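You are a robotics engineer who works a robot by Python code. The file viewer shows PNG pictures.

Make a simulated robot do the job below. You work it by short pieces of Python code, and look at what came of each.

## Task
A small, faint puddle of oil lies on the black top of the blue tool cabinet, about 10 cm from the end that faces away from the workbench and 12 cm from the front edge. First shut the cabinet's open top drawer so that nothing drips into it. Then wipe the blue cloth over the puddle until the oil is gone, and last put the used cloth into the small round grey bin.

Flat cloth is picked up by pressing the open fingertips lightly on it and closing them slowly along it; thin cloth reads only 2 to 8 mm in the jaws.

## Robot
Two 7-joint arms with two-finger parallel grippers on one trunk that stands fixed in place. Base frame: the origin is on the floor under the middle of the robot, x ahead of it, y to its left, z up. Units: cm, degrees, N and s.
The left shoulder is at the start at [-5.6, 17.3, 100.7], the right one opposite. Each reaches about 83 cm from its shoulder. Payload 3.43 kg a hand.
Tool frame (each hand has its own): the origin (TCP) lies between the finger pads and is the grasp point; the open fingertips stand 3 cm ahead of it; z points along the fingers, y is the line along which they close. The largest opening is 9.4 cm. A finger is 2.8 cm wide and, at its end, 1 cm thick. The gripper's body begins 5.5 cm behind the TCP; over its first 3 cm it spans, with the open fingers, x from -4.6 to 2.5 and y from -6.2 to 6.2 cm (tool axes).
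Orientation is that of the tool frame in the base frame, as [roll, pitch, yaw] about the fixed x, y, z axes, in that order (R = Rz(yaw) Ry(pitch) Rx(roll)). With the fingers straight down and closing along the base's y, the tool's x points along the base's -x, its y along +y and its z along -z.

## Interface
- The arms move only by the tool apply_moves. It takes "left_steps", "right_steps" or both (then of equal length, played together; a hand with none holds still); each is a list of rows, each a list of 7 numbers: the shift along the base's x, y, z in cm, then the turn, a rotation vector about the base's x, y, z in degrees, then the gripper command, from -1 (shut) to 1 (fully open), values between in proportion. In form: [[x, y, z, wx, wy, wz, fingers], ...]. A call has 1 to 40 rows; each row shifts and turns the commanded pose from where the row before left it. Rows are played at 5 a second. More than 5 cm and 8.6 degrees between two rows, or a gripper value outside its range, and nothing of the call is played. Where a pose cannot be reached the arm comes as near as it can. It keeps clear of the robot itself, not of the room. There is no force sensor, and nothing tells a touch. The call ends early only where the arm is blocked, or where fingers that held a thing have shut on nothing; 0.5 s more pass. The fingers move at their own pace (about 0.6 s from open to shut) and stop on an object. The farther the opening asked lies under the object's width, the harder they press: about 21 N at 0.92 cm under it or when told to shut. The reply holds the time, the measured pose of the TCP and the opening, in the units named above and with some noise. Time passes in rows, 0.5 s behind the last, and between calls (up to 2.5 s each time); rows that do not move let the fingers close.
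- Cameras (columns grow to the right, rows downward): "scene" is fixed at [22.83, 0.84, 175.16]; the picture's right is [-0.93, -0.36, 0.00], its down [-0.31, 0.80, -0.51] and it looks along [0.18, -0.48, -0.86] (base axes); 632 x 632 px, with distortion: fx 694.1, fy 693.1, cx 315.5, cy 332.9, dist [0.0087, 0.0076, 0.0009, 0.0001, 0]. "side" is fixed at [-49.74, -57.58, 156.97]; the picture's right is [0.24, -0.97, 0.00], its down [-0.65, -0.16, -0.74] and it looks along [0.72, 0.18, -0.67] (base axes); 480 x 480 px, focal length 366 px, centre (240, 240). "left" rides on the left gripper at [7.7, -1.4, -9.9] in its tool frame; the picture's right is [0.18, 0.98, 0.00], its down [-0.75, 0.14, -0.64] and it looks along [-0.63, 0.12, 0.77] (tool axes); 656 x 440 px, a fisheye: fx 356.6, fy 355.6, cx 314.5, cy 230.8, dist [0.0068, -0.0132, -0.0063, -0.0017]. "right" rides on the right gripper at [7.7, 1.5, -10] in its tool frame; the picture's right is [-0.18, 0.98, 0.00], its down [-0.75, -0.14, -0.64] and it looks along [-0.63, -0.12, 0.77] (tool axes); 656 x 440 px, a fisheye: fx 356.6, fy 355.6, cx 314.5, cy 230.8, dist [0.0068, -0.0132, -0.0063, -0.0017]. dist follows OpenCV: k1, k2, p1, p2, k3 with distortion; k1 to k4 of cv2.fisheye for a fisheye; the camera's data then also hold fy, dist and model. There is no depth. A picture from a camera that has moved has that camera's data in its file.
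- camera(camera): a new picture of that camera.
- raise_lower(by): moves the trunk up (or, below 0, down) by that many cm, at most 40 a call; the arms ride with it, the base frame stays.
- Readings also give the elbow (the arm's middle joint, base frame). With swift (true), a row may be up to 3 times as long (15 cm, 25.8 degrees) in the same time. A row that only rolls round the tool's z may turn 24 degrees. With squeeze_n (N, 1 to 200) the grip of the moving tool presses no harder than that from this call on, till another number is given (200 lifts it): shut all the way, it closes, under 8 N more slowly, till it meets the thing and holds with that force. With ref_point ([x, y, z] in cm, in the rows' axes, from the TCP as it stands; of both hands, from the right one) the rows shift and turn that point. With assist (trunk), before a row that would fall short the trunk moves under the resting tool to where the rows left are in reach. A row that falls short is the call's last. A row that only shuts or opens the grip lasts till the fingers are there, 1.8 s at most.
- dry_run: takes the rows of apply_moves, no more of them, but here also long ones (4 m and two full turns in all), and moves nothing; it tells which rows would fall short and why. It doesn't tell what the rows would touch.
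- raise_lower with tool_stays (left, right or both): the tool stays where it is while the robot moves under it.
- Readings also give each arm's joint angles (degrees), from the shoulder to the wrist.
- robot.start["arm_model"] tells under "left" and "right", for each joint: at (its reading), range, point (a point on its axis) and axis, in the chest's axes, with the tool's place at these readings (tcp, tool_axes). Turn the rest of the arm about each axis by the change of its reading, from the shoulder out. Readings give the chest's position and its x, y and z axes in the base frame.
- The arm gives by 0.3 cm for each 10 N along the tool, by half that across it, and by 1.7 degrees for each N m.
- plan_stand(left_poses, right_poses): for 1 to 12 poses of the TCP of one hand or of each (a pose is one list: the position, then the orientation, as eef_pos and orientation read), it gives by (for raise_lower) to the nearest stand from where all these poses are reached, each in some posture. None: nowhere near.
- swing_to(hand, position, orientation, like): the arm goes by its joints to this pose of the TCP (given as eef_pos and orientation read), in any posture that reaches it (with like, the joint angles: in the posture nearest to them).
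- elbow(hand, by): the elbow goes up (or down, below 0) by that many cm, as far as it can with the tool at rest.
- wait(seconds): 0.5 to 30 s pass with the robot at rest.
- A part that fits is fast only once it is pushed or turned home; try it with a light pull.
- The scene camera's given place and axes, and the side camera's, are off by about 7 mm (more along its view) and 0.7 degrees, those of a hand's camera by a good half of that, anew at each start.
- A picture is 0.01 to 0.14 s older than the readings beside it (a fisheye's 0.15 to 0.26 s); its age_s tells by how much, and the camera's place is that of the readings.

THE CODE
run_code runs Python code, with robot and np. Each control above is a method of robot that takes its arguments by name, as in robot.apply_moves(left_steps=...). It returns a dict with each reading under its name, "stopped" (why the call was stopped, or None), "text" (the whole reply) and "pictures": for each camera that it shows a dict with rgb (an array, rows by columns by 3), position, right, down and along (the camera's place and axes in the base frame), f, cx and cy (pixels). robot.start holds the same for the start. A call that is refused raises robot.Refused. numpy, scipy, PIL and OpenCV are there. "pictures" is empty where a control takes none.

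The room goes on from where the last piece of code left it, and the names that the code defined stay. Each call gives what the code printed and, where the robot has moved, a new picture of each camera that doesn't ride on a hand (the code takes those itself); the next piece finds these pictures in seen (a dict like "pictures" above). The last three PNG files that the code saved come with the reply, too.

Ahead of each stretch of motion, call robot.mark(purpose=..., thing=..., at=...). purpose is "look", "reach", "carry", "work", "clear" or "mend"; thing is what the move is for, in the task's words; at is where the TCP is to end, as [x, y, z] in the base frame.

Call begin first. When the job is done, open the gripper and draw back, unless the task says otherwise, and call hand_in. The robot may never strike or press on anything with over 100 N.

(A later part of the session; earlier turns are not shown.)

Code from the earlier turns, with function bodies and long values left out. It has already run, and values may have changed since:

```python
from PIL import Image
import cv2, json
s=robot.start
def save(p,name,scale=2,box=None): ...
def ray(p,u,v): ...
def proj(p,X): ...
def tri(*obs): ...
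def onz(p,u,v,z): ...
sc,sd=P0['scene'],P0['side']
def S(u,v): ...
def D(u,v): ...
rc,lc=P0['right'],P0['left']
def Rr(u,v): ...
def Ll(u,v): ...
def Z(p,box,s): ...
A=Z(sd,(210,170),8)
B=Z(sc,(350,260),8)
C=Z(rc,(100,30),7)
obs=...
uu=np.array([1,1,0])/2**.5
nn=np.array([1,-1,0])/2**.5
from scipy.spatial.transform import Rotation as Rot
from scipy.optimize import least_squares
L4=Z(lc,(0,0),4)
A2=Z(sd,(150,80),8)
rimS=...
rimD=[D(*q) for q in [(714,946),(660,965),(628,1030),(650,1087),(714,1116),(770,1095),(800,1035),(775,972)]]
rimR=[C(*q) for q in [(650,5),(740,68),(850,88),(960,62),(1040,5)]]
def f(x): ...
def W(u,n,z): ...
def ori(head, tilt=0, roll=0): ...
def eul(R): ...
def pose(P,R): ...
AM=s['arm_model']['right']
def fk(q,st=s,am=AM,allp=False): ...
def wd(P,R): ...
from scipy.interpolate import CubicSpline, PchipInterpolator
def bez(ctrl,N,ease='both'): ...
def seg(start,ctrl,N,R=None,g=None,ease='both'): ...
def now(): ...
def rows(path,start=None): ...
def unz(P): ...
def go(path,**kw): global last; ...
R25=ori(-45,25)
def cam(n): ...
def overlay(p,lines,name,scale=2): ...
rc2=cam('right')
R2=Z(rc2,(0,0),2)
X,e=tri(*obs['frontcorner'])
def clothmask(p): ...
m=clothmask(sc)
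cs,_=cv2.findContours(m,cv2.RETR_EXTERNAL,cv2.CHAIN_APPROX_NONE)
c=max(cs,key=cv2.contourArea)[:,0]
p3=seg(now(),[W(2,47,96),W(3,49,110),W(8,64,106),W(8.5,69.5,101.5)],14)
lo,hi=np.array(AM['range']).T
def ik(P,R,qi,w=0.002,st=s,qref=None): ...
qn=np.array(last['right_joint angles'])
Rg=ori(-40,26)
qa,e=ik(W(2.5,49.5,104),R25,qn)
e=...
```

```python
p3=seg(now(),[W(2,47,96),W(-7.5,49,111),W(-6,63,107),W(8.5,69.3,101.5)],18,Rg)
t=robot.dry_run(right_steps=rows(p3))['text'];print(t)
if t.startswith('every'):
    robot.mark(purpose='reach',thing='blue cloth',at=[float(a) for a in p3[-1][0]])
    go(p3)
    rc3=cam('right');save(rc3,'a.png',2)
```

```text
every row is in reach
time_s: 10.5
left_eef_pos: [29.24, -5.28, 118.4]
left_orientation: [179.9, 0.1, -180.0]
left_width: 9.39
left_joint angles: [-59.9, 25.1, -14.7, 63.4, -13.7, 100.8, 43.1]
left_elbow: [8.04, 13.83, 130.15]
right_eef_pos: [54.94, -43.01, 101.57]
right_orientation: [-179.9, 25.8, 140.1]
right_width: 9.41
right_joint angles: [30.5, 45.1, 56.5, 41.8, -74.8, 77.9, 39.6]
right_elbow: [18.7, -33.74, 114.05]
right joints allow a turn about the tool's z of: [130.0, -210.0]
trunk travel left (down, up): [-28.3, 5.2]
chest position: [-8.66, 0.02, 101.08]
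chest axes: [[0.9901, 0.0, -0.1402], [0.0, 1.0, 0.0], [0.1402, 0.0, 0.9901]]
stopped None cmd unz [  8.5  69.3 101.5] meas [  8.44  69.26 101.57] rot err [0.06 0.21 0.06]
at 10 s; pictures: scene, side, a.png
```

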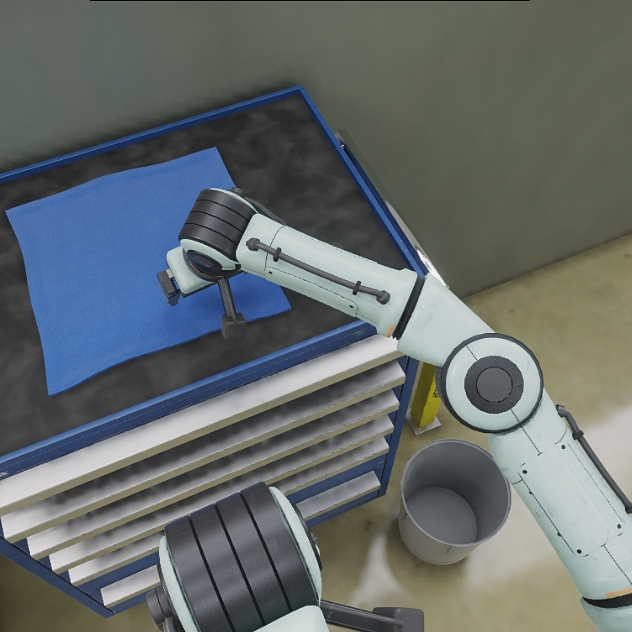

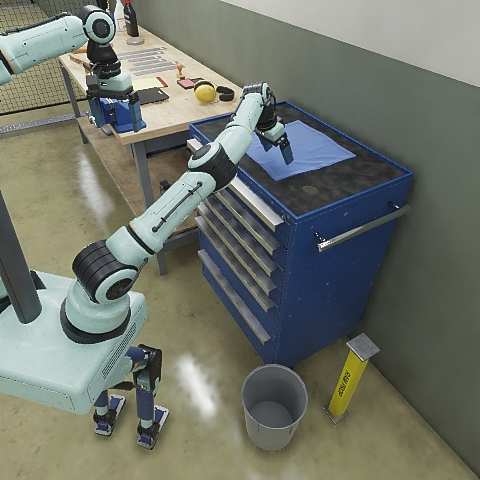

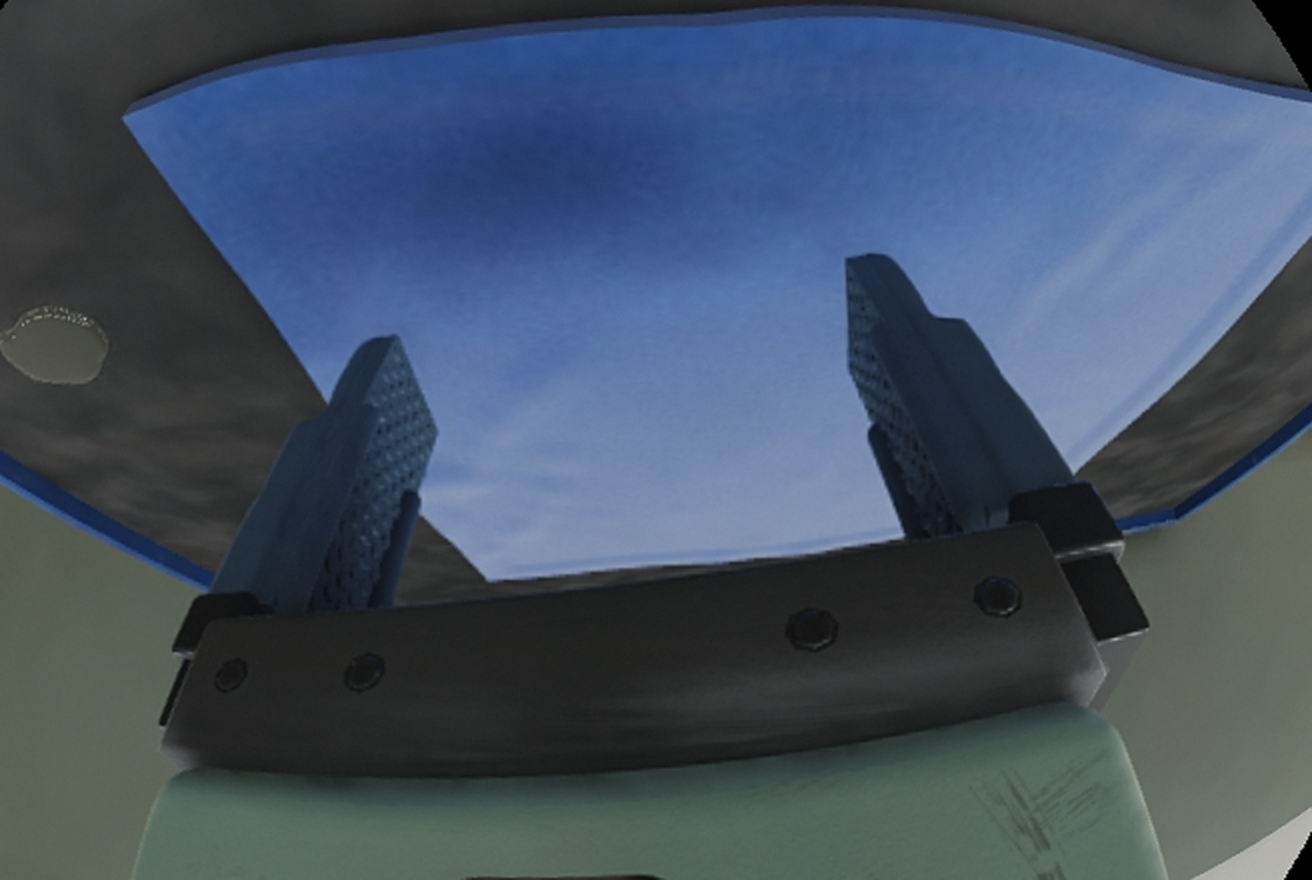

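```python
R3=Z(rc3,(0,0),2)
obs['cl1']=[A(535,91),S(581,615),C(990,1503),L4(12,666),R3(122,118)]
obs['cl2'].append(R3(488,581));obs['puddle'].append(R3(57,343))
obs['hshut']=[A(520,445),B(502,668),R2(113,535)];obs['h1']=[A(500,640),R2(177,290)]
obs['h2'].append(R2(243,125));obs['h3'].append(R2(296,24))
obs['farback']=[A2(1083,163),R3(1178,523)]
keys=[k for k in obs if k not in('prop_d',)]
def cid(p): return 0 if p is sc else 1 if p is sd else 2 if p is lc else 3
def adj(p,x):
    M=np.stack([p['right'],p['down'],p['along']],1);q=dict(p)
    q['position']=p['position']+M@x[:3];M2=M@Rot.from_rotvec(x[3:],degrees=True).as_matrix()
    q['right'],q['down'],q['along']=M2.T;return q
X0=np.array([tri(*obs[k])[0] for k in keys])
Pm=np.array(last['right_eef_pos']);Rm=Rot.from_euler('xyz',last['right_orientation'],degrees=True)
tips=[((1,-4.7),R3(397,334)),((-1,-4.7),R3(438,432)),((1,4.7),R3(845,258)),((-1,4.7),R3(848,368))]
def res(x,usetips):
    c=x[:24].reshape(4,6);X=x[25:].reshape(-1,3);o=[]
    for k,Xk in zip(keys,X):
        for p,u,v in obs[k]: o+=list((proj(adj(p,c[cid(p)]),Xk)[0]-[u,v])/0.6)
    if usetips:
        for (a,b),(p,u,v) in tips: o+=list((proj(adj(p,c[3]),Pm+Rm.apply([a*x[24],b,3]))[0]-[u,v])/2)
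    o.append((x[24]-1.35)/.1)
    sg=np.array([[.4,.4,.7,.4,.4,.4]]*2+[[.22,.22,.35,.25,.25,.25]]*2)
    return np.r_[o,(c/sg).ravel()]
for ut in (0,1):
    r=least_squares(res,np.r_[np.zeros(24),1.35,X0.ravel()],args=(ut,),loss='soft_l1',f_scale=2)
    cal=r.x[:24].reshape(4,6);print(cal.round(2),r.x[24],r.cost)
    XX=dict(zip(keys,r.x[25:].reshape(-1,3)))
    for k in ['cl1','cl2','cl3','cl4','puddle','frontcorner','backcorner','farback','hshut']:print(k,unz(XX[k]))
```

```text
[[ 0.05  0.26  0.76  0.24 -0.3  -0.08]
 [-0.13  0.15 -1.48  0.24  0.05 -0.49]
 [-0.01  0.03 -0.08  0.23  0.51 -0.24]
 [ 0.07 -0.04 -0.12 -0.1   0.06 -0.02]] 1.35 34.1072625111898
cl1 [-0.6  63.55 96.24]
cl2 [-1.37 95.88 96.36]
cl3 [31.22 96.24 96.12]
cl4 [31.98 63.72 96.28]
puddle [-9.05 70.22 95.54]
frontcorner [-19.02  57.35  96.74]
backcorner [-18.89 103.24  96.56]
farback [ 49.11 102.93  96.73]
hshut [-14.27  53.86  92.4 ]
[[-0.07  0.32  0.74  0.29 -0.31 -0.03]
 [-0.29  0.05 -1.28  0.27  0.12 -0.49]
 [-0.01  0.11  0.03  0.19  0.45 -0.26]
 [ 0.22  0.02 -0.08 -0.19 -0.01  0.01]] 1.3589335268910039 36.5440054553719
cl1 [-0.48 63.62 96.3 ]
cl2 [-1.26 95.89 96.48]
cl3 [31.31 96.29 96.23]
cl4 [32.09 63.79 96.36]
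puddle [-8.91 70.27 95.62]
frontcorner [-18.87  57.38  96.82]
backcorner [-18.78 103.23  96.68]
farback [ 49.09 102.95  96.86]
hshut [-14.12  53.89  92.49]
at 10 s; pictures: none, as the robot has not moved
```

```python
p4=seg(now(),[W(8.5,69.7,98.85)],6)
robot.mark(purpose='reach',thing='blue cloth',at=[float(a) for a in p4[-1][0]])
go(p4)
rc4=cam('right');save(rc4,'a.png',2)
```

```text
time_s: 12.1
left_eef_pos: [29.16, -5.27, 118.34]
left_orientation: [179.9, 0.1, -180.0]
left_width: 9.39
left_joint angles: [-59.9, 25.1, -14.7, 63.5, -13.7, 100.7, 43.1]
left_elbow: [8.04, 13.83, 130.15]
right_eef_pos: [54.93, -43.25, 99.63]
right_orientation: [179.9, 26.2, 140.2]
right_width: 9.41
right_joint angles: [32.2, 45.8, 55.8, 45.0, -74.7, 74.7, 41.4]
right_elbow: [18.69, -34.34, 113.43]
right joints allow a turn about the tool's z of: [130.0, -210.0]
trunk travel left (down, up): [-28.3, 5.2]
chest position: [-8.71, 0.07, 101.08]
chest axes: [[0.9902, -0.0001, -0.1396], [0.0, 1.0, -0.0005], [0.1396, 0.0005, 0.9902]]
stopped None cmd unz [ 8.5  69.7  98.85] meas [ 8.26 69.42 99.63] rot err [-0.06 -0.21  0.24]
at 12 s; pictures: scene, side, a.png
```

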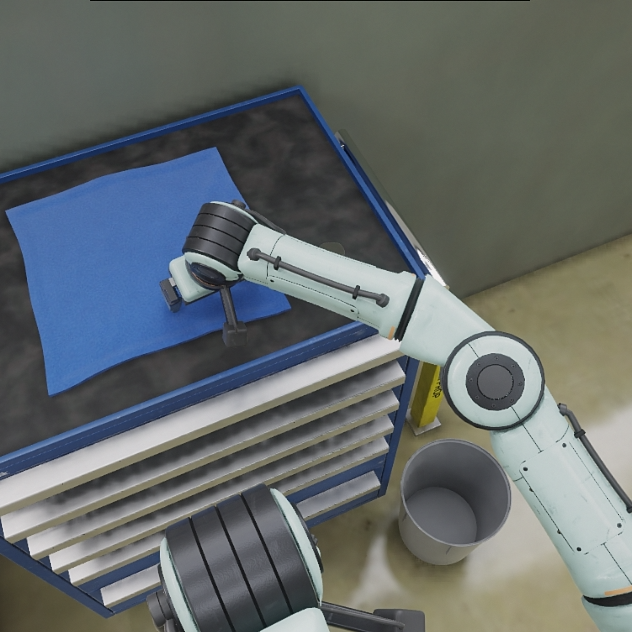

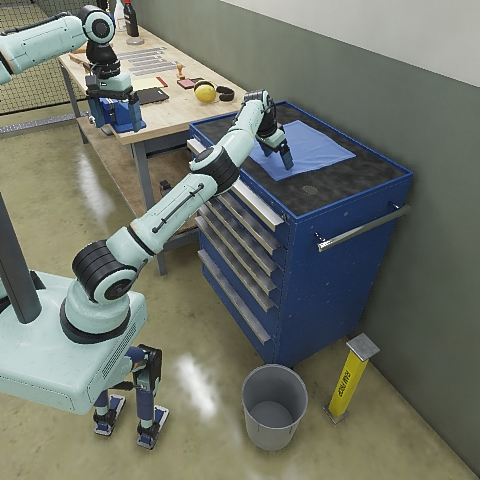

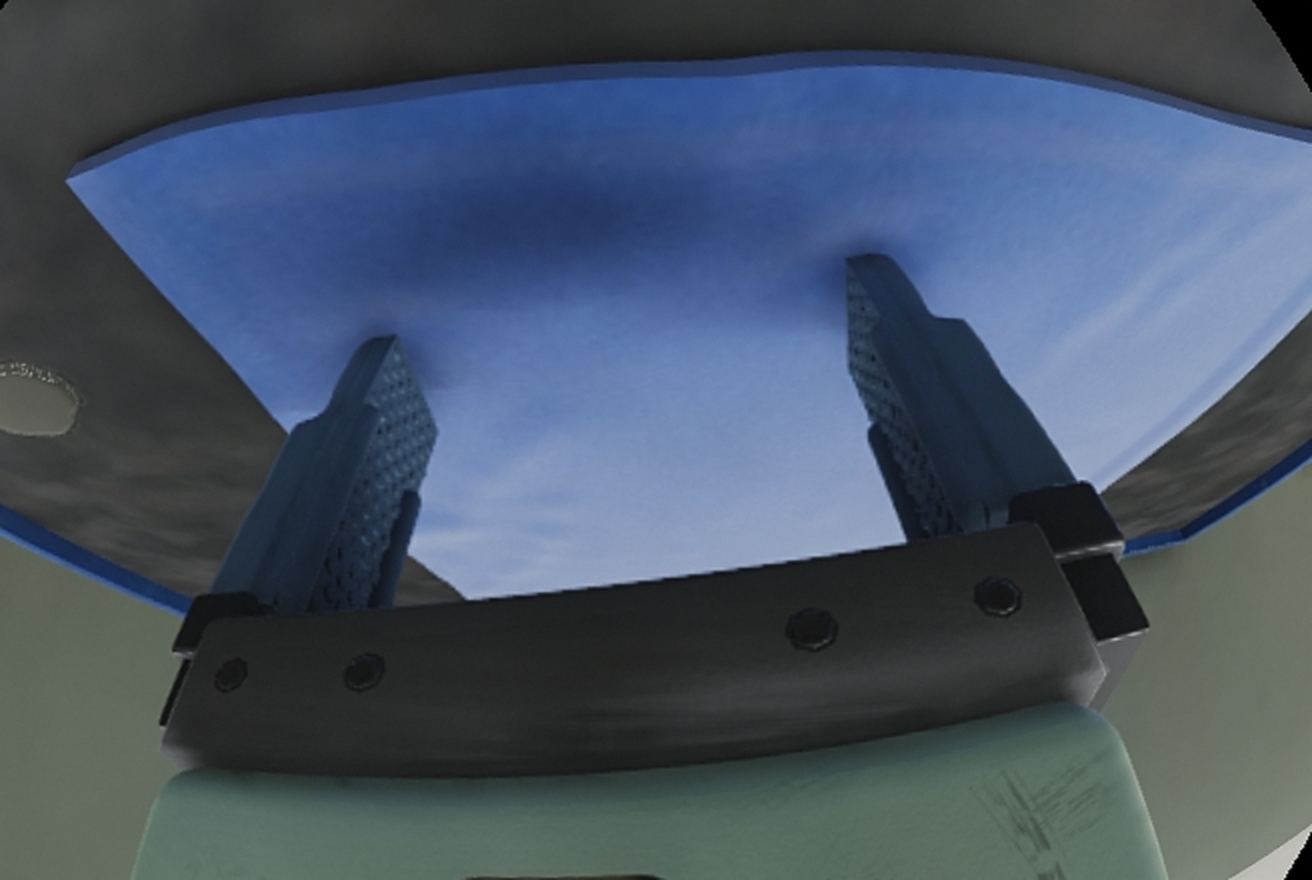

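```python
Pg=W(8.5,69.7,99.15)
p5=[(Pg,Rg,g) for g in np.linspace(1,0.1,7)[1:]]
robot.mark(purpose='reach',thing='blue cloth',at=[float(a) for a in Pg])
go(p5)
rc5=cam('right');save(rc5,'a.png',2)
```

```text
time_s: 14.5
left_eef_pos: [29.19, -5.3, 118.34]
left_orientation: [179.9, 0.1, -180.0]
left_width: 9.39
left_joint angles: [-59.9, 25.1, -14.7, 63.4, -13.7, 100.8, 43.1]
left_elbow: [8.04, 13.83, 130.15]
right_eef_pos: [54.97, -43.29, 99.66]
right_orientation: [180.0, 26.2, 139.8]
right_width: 5.09
right_joint angles: [31.9, 45.8, 55.4, 44.7, -74.7, 74.8, 41.7]
right_elbow: [18.74, -34.46, 113.44]
right joints allow a turn about the tool's z of: [130.0, -210.0]
trunk travel left (down, up): [-28.3, 5.2]
chest position: [-8.68, 0.04, 101.08]
chest axes: [[0.9902, 0.0, -0.1399], [0.0, 1.0, -0.0002], [0.1399, 0.0002, 0.9902]]
stopped None cmd unz [ 8.5  69.7  99.15] meas [ 8.26 69.48 99.66] rot err [-0.13 -0.15 -0.2 ]
at 15 s; pictures: scene, side, a.png
```

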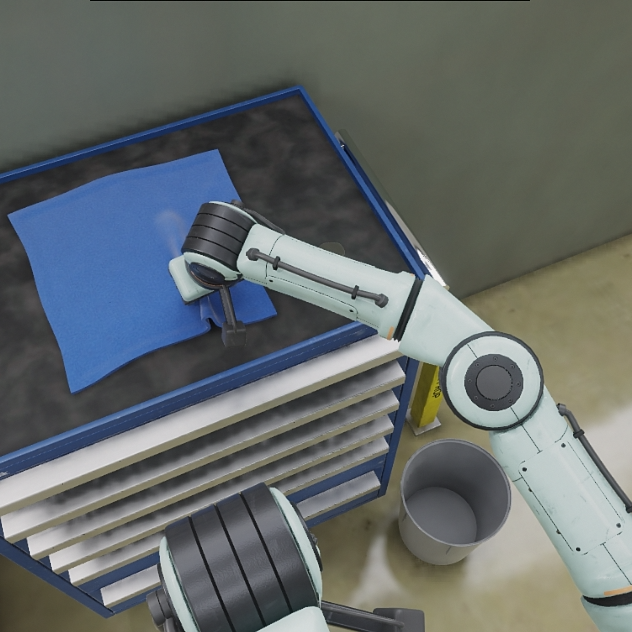

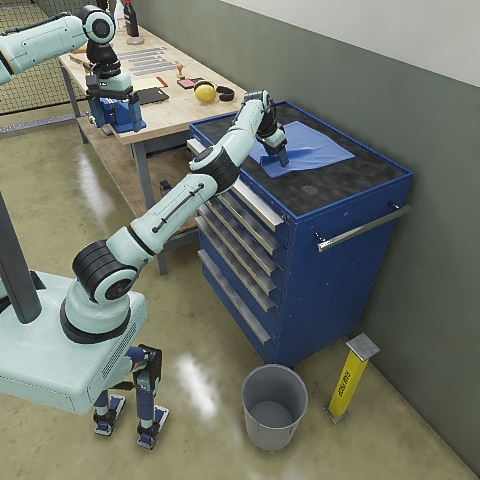

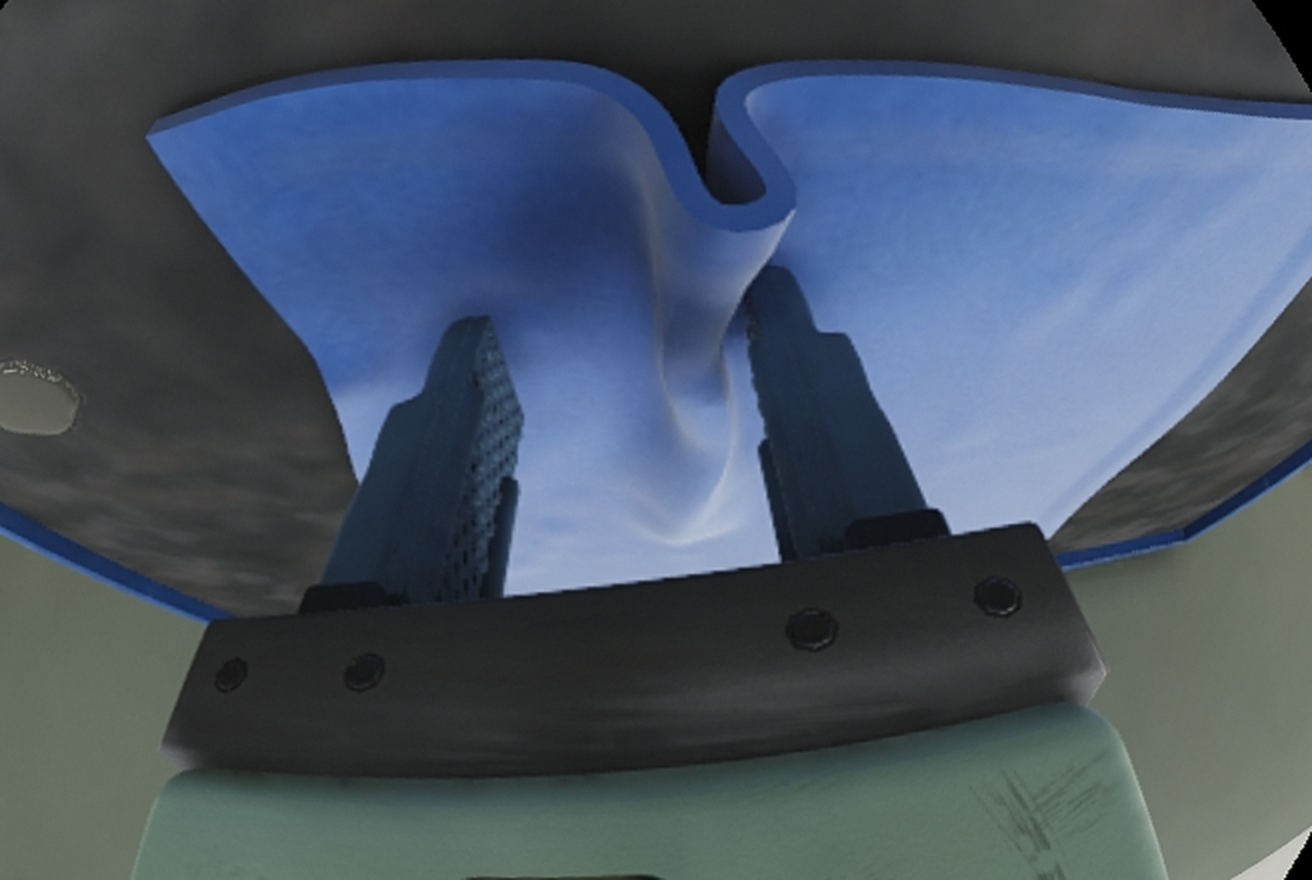

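```python
Pg=W(8.5,69.7,99.25)
p6=[(Pg,Rg,g) for g in np.linspace(0.1,-1,8)[1:]]+[(Pg,Rg,-1)]
go(p6)
rc6=cam('right');save(rc6,'a.png',2);save(cam('side'),'b.png',6,(200,80,400,240))
```

```text
time_s: 16.9
left_eef_pos: [29.2, -5.29, 118.34]
left_orientation: [179.9, 0.1, -180.0]
left_width: 9.39
left_joint angles: [-59.9, 25.1, -14.7, 63.4, -13.7, 100.8, 43.1]
left_elbow: [8.04, 13.83, 130.15]
right_eef_pos: [55.24, -43.24, 99.68]
right_orientation: [-179.7, 26.1, 139.9]
right_width: 0.89
right_joint angles: [31.3, 46.1, 55.0, 43.7, -74.7, 75.3, 41.1]
right_elbow: [19.15, -34.36, 113.1]
right joints allow a turn about the tool's z of: [130.0, -210.0]
trunk travel left (down, up): [-28.3, 5.2]
chest position: [-8.68, 0.04, 101.08]
chest axes: [[0.9902, 0.0, -0.14], [0.0, 1.0, -0.0003], [0.14, 0.0002, 0.9902]]
stopped None cmd unz [ 8.5  69.7  99.25] meas [ 8.49 69.64 99.68] rot err [-0.27  0.1  -0.23]
at 17 s; pictures: scene, side, a.png, b.png
```

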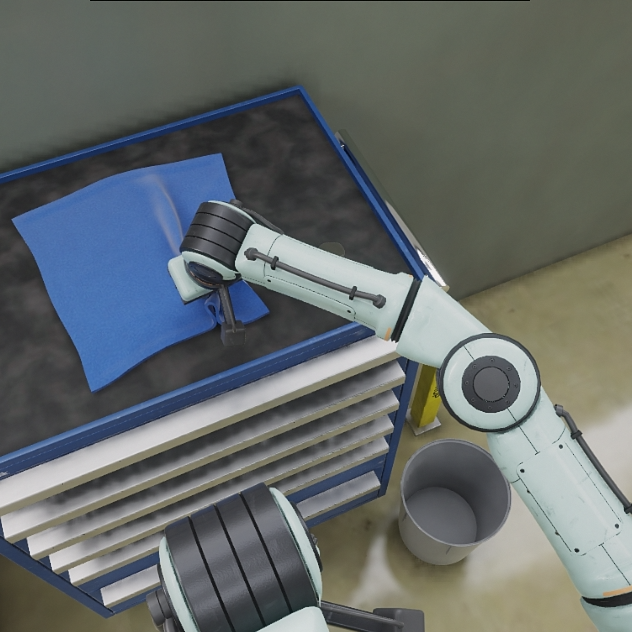

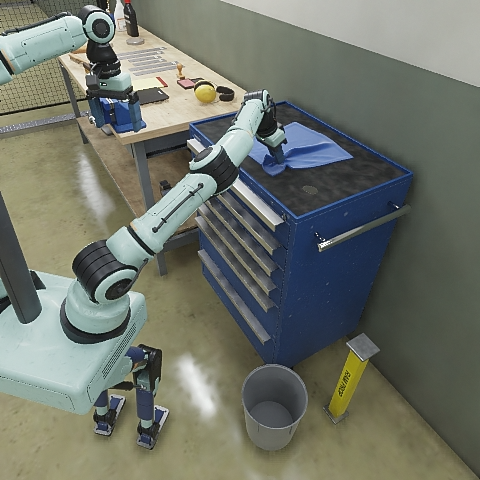

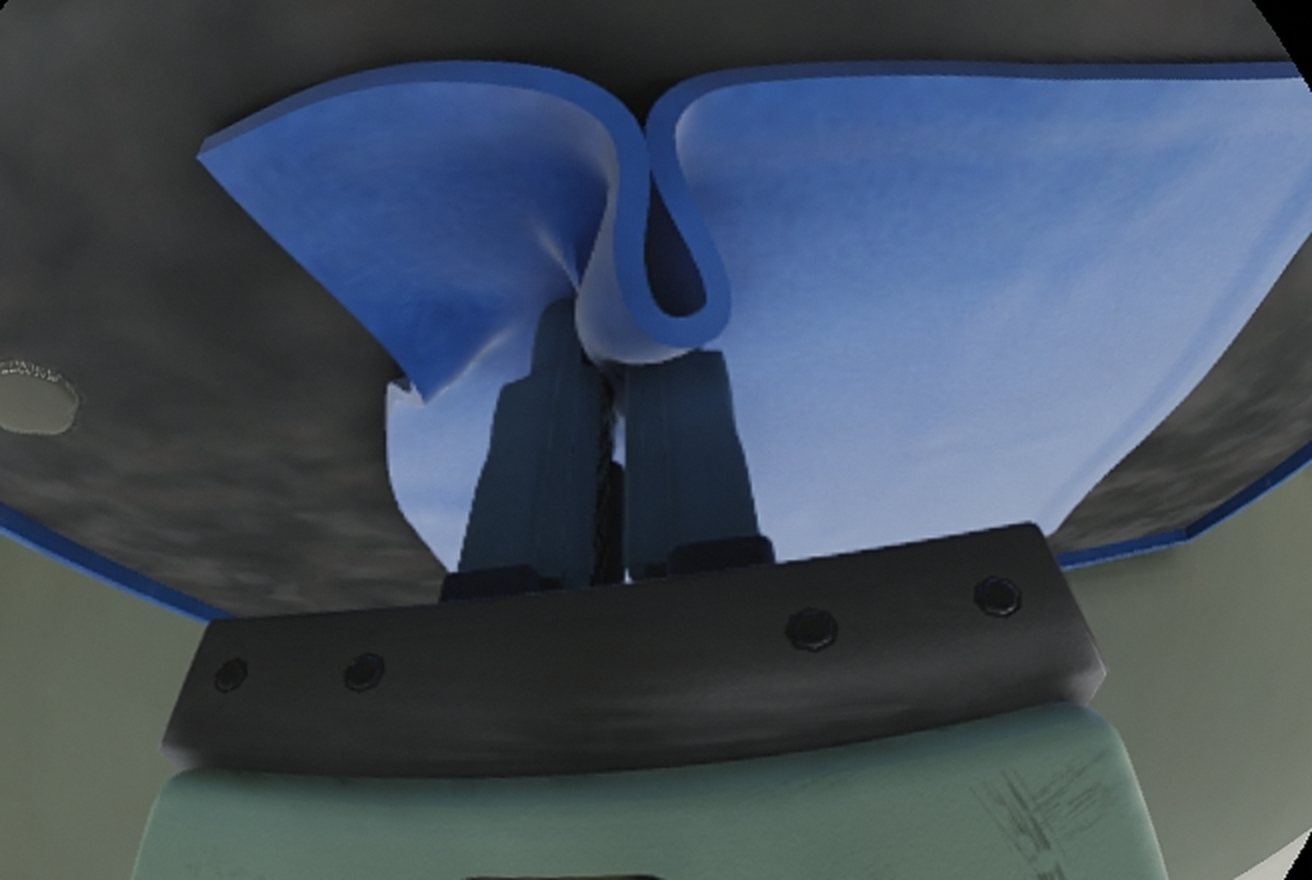

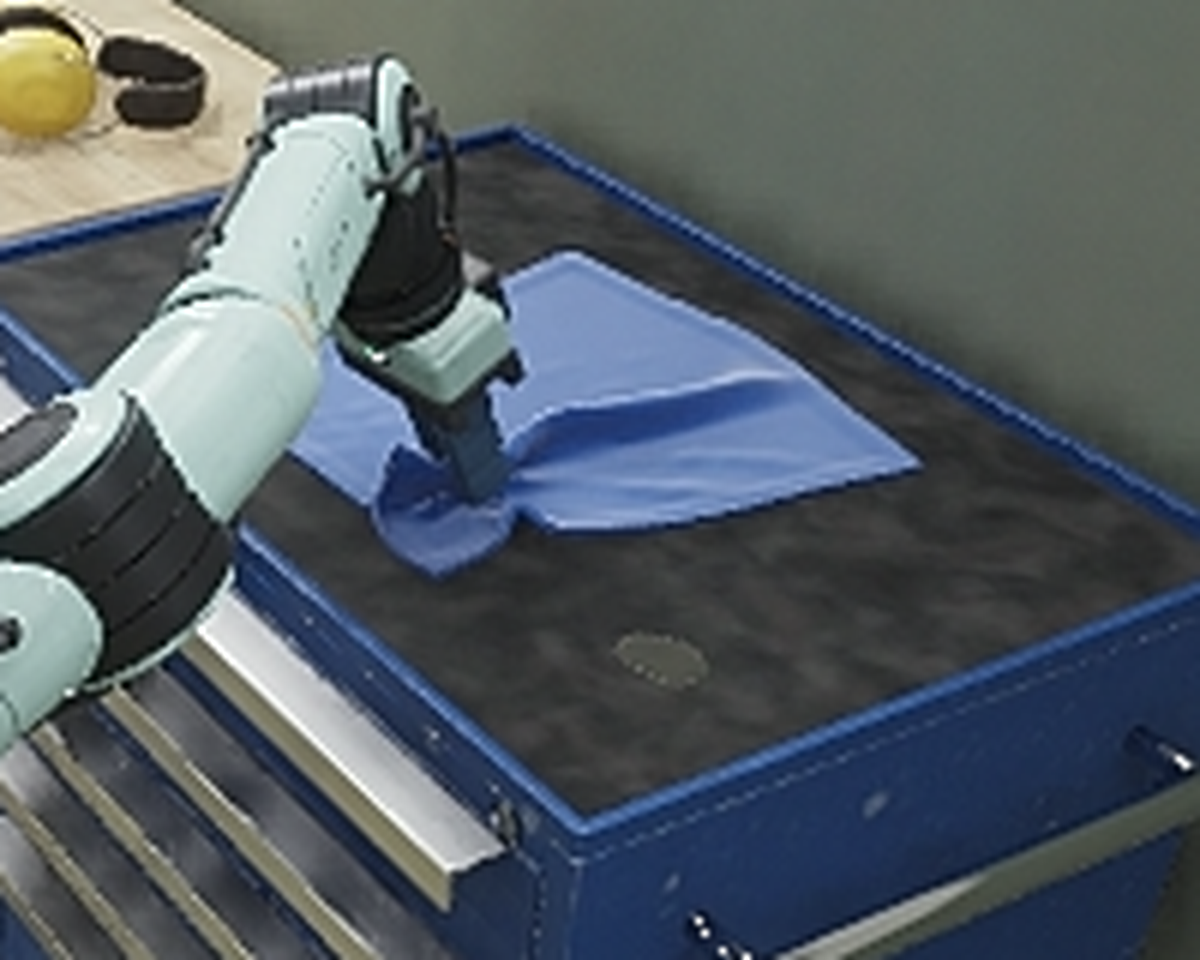

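```python
scA=adj(sc,cal[0])
print('puddle',[unz(onz(scA,*S(*q)[1:],95.8))[:2] for q in [(626,517),(690,500),(655,484),(660,531),(640,531),(680,486)]])
zw=99.35
pa=seg(now(),[W(7,69.7,101),W(0,70.2,101),W(-3,70.2,zw)],7)
def spline(start,pts,step):
    Pn=np.array([start[0]]+pts);d=np.r_[0,np.cumsum(np.linalg.norm(np.diff(Pn,axis=0),axis=1)**0.5)]
    f=PchipInterpolator(d,Pn);L=np.linalg.norm(np.diff(Pn,axis=0),axis=1).sum()
    N=int(np.ceil(L/step));return [(p,start[1],start[2]) for p in f(np.linspace(0,d[-1],N+1)[1:])]
wp=[(-6,70.2),(-11,70.2),(-12.7,71),(-11,71.7),(-7,71.6),(-5.2,70.2),(-7,68.7),(-11,68.7),(-12.7,69.4),(-11,70.1),(-5,70.2),(-1.2,70.2),(-0.5,70.2)]
pb=spline(pa[-1],[W(u,n,zw) for u,n in wp],1.3)
print(len(pa),len(pb))
t=robot.dry_run(right_steps=rows(pa+pb))['text'];print(t)
if t.startswith('every'):
    robot.mark(purpose='work',thing='puddle of oil',at=[float(a) for a in pb[-1][0]])
    go(pa+pb)
    rc7=cam('right');save(rc7,'a.png',2);sd7=cam('side');save(sd7,'b.png',6,(200,80,400,240))
```

```text
puddle [array([-6.57, 70.31]), array([-11.33,  69.84]), array([-9.66, 72.17]), array([-8.25, 68.21]), array([-6.97, 68.79]), array([-11.21,  71.28])]
7 30
every row is in reach
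time_s: 24.9
left_eef_pos: [29.2, -5.31, 118.34]
left_orientation: [179.9, 0.1, -180.0]
left_width: 9.39
left_joint angles: [-59.9, 25.1, -14.7, 63.6, -13.7, 100.7, 43.1]
left_elbow: [8.04, 13.83, 130.15]
right_eef_pos: [48.94, -49.96, 99.63]
right_orientation: [-179.6, 25.9, 140.0]
right_width: 0.89
right_joint angles: [50.5, 38.7, 61.8, 58.6, -69.8, 69.6, 39.1]
right_elbow: [12.85, -39.19, 115.87]
right joints allow a turn about the tool's z of: [140.0, -210.0]
trunk travel left (down, up): [-28.3, 5.2]
chest position: [-8.66, 0.02, 101.11]
chest axes: [[0.9902, 0.0, -0.1397], [0.0, 1.0, 0.0], [0.1397, 0.0, 0.9902]]
stopped None cmd unz [-0.5  70.2  99.35] meas [-0.72 69.93 99.63] rot err [-0.21  0.31 -0.18]
at 25 s; pictures: scene, side, a.png, b.png
```

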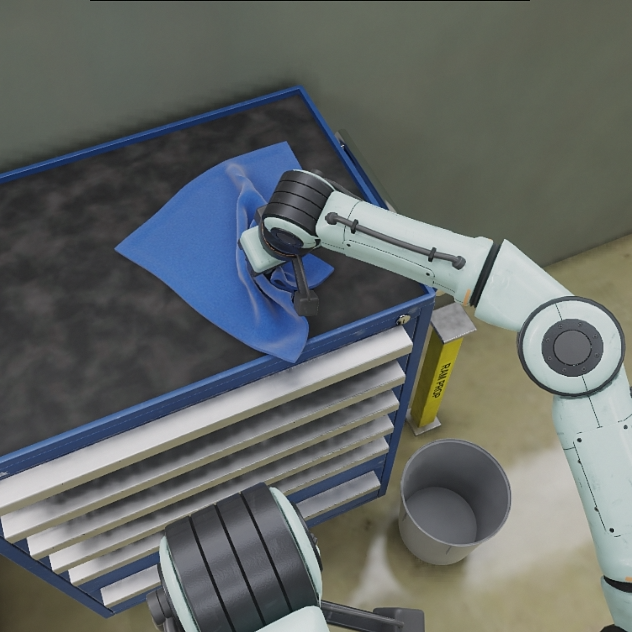

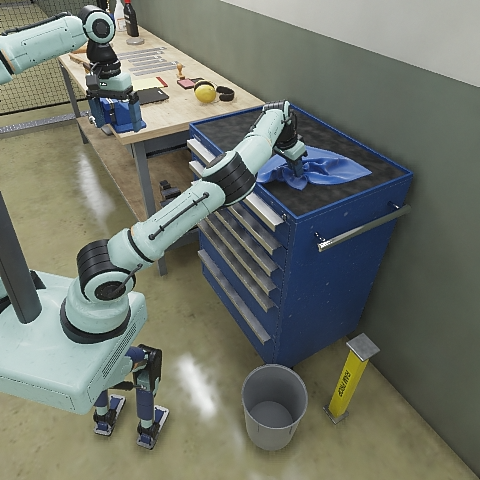

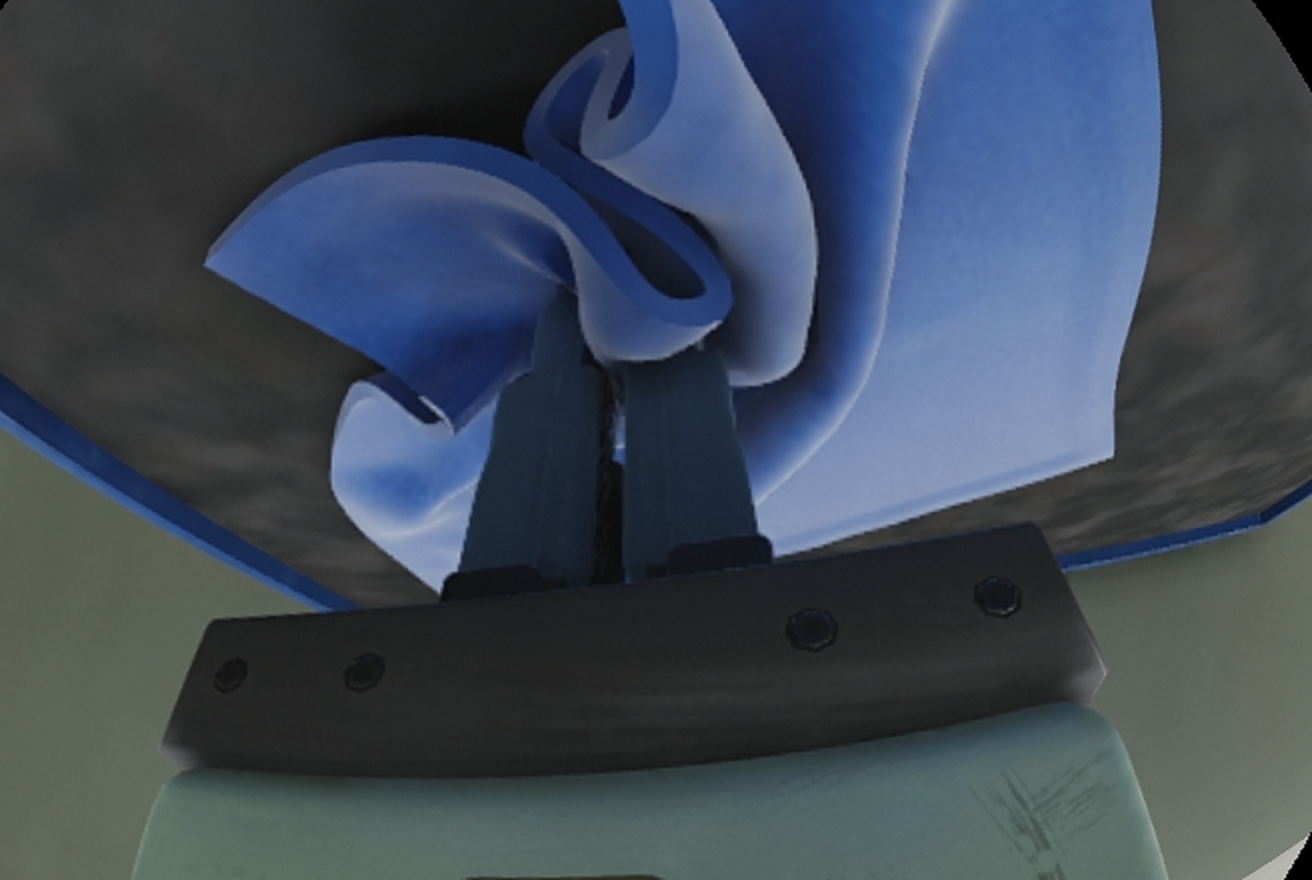

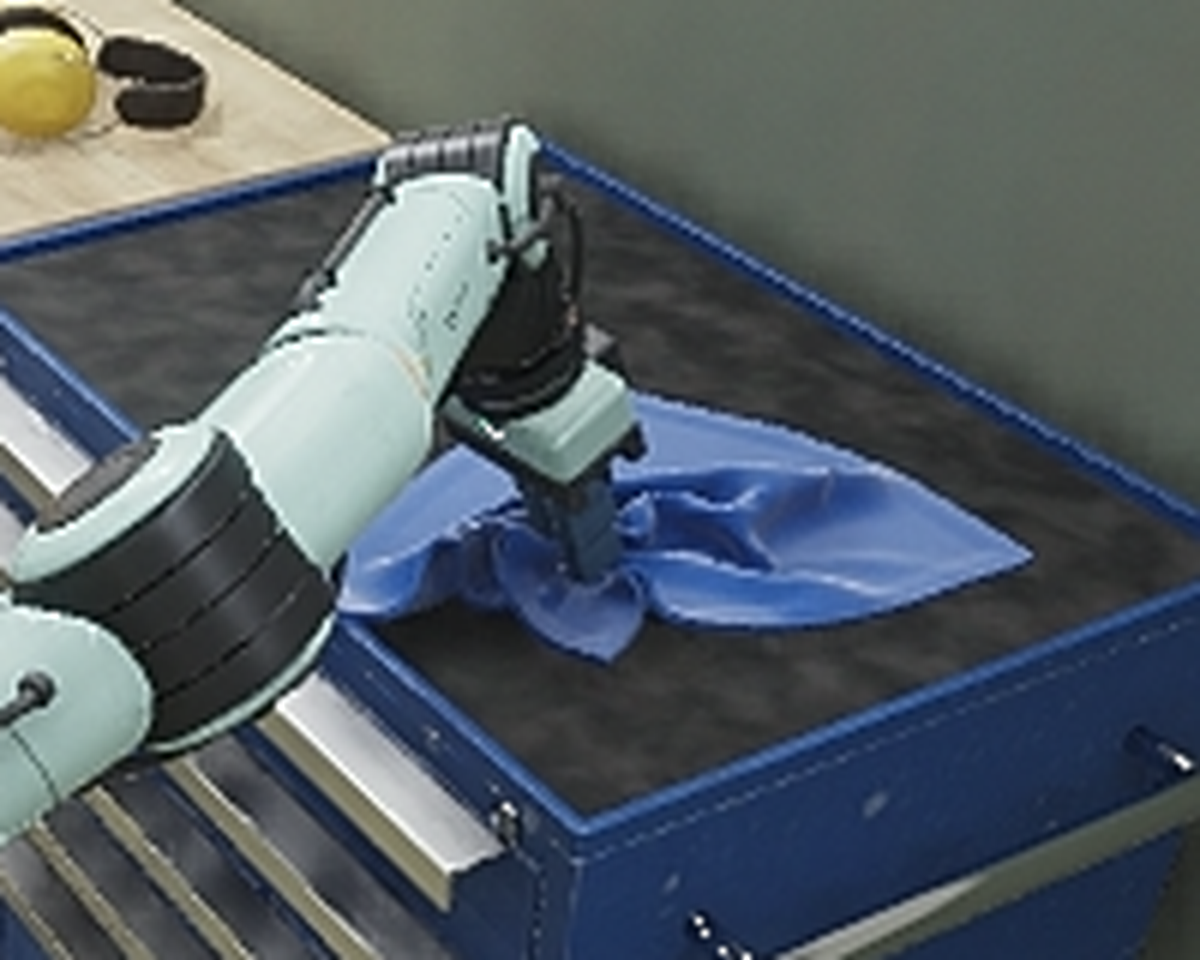

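```python
def top(p,c,z=95.8,n=1):
    p=adj(p,c);U,N=np.meshgrid(np.linspace(8,-20,560),np.linspace(84,56,560))
    X=U[...,None]*uu+N[...,None]*nn+np.array([0,0,z]);q=proj(p,X.reshape(-1,3)).reshape(560,560,2).astype(np.float32)
    im=cv2.remap(p['rgb'].astype(np.float32),q[...,0],q[...,1],cv2.INTER_CUBIC)
    return np.clip((im-15)*2.6,0,255).astype(np.uint8)
Image.fromarray(np.vstack([np.hstack([top(sd,cal[1]),top(sd7,cal[1])]),np.hstack([top(rc6,cal[3]),top(rc7,cal[3])])])).save('a.png')
def f(x): return [np.linalg.norm((lambda o,d:o+d*(x[2]-o[2])/d[2])(*ray(adj(q[0],cal[cid(q[0])]),*q[1:]))[:2]-x[:2])-x[3] for q in rimS+rimD+rimR]
r=least_squares(f,[11,-55,26,12]);print(r.x,np.round(r.fun,1));BIN=r.x
Rb=ori(-55,15)
pc=seg(now(),[W(1,69,118),W(-2,52,137),W(-22,45,131),np.array([BIN[0],BIN[1],122]),np.array([BIN[0],BIN[1],108])],32,Rb)
for p in pc[::2]: print(unz(p[0]),round(wd(p[0],p[1]),1))
pd=seg(pc[-1],[np.array([BIN[0],BIN[1],45])],7,ease='none')
print(robot.dry_run(right_steps=rows(pc+pd))['text'])
for z in (35,40,45,50): print(z,robot.plan_stand(right_poses=[pose([BIN[0],BIN[1],z],Rb)])['text'])
```

```text
[ 12.71294231 -55.5332295   26.12202751  12.11158122] [-0.2  0.  -0.3 -0.2 -0.1  0.4  0.1 -0.3 -0.1  0.1 -0.   0.  -0.4  0.1
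  0.4  0.1 -0.5 -0.1  0.3  0.2  0.3  0.3  0.1 -0.2]
[-0.45 70.16 99.94] 57.7
[ -0.33  69.91 102.01] 58.3
[ -0.23  69.28 105.08] 59.1
[ -0.33  68.1  108.95] 59.9
[ -0.81  66.25 113.31] 60.6
[ -1.92  63.68 117.86] 61.2
[ -3.94  60.47 122.17] 61.4
[ -7.15  56.83 125.65] 61.0
[-11.62  53.24 127.57] 59.9
[-16.83  50.37 127.35] 58.0
[-21.81  48.66 125.12] 55.7
[-25.73  47.99 121.59] 53.3
[-28.29  47.94 117.57] 51.0
[-29.63  48.09 113.77] 49.0
[-30.15  48.22 110.67] 47.4
[-30.27  48.25 108.59] 46.3
every row is in reach
35 by: -20.0
40 by: -10.0
45 by: -10.0
50 by: 0.0
at 25 s; pictures: scene, side, a.png
```

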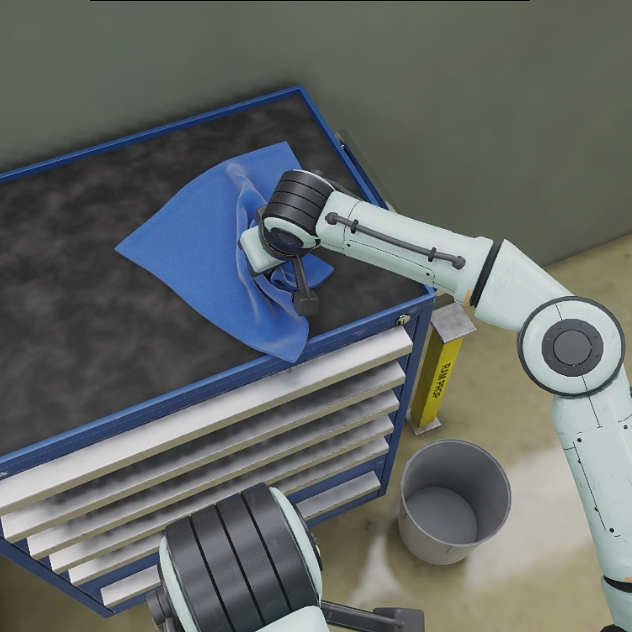

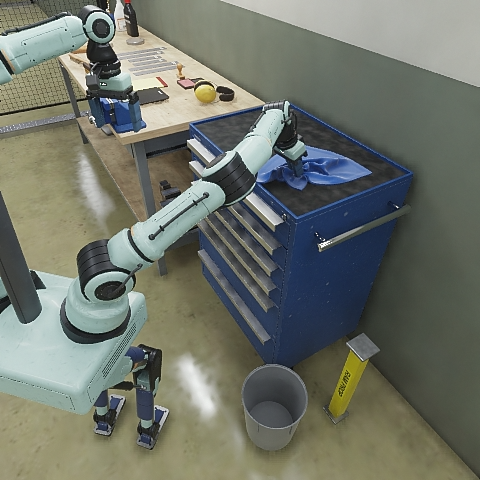

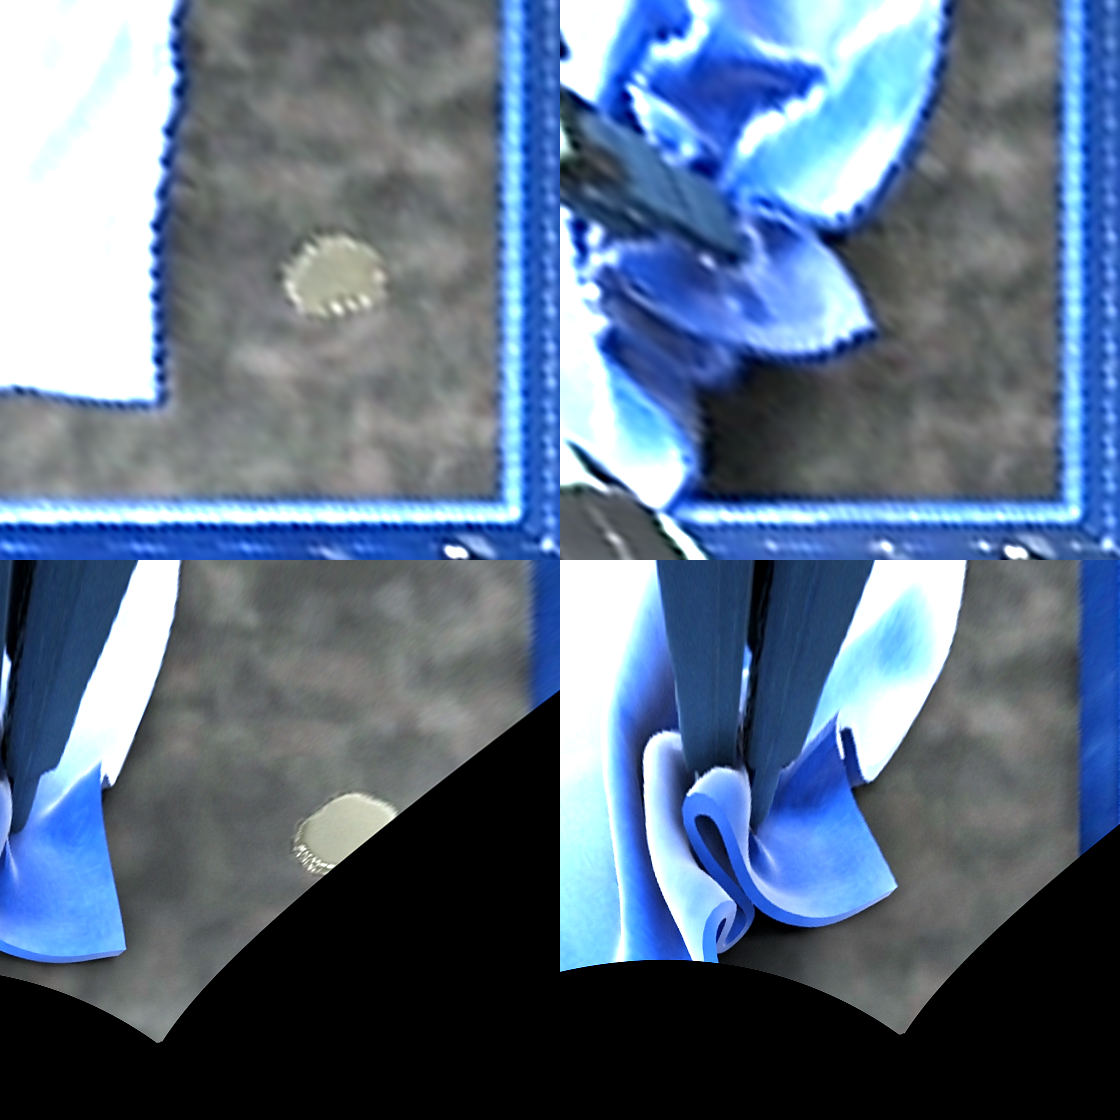

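```python
def avg(n,k=10):
    ps=[cam(n) for i in range(k)];p=dict(ps[0]);p['rgb']=np.mean([q['rgb'] for q in ps],0);return p
sdm=avg('side');rcm=avg('right');scm=avg('scene')
def topf(p,c,z=95.8):
    p=adj(p,c);U,N=np.meshgrid(np.linspace(8,-20,420),np.linspace(84,56,420))
    X=U[...,None]*uu+N[...,None]*nn+np.array([0,0,z]);q=proj(p,X.reshape(-1,3)).reshape(420,420,2).astype(np.float32)
    return cv2.remap(p['rgb'].astype(np.float32),q[...,0],q[...,1],cv2.INTER_CUBIC)
def panel(p,c):
    im=topf(p,c);a=np.clip((im-20)*3.5,0,255).astype(np.uint8)
    y=cv2.GaussianBlur((im[...,0]+im[...,1])/2-im[...,2],(0,0),2)
    b=np.repeat(np.clip(60+y*14,0,255).astype(np.uint8)[...,None],3,2).copy()
    for x in (a,b): cv2.circle(x,(int(17*15),int(13.8*15)),48,(255,0,0),1)
    return np.vstack([a,b])
Image.fromarray(np.hstack([panel(sd,cal[1]),panel(sdm,cal[1]),panel(rc3,cal[3]),panel(rcm,cal[3])])).save('a.png')
Image.fromarray(np.clip((rcm['rgb'][40:260,0:260]-20)*3.5,0,255).astype(np.uint8)).resize((1040,880),Image.LANCZOS).save('b.png')
```

```text
at 25 s; pictures: a.png, b.png
```

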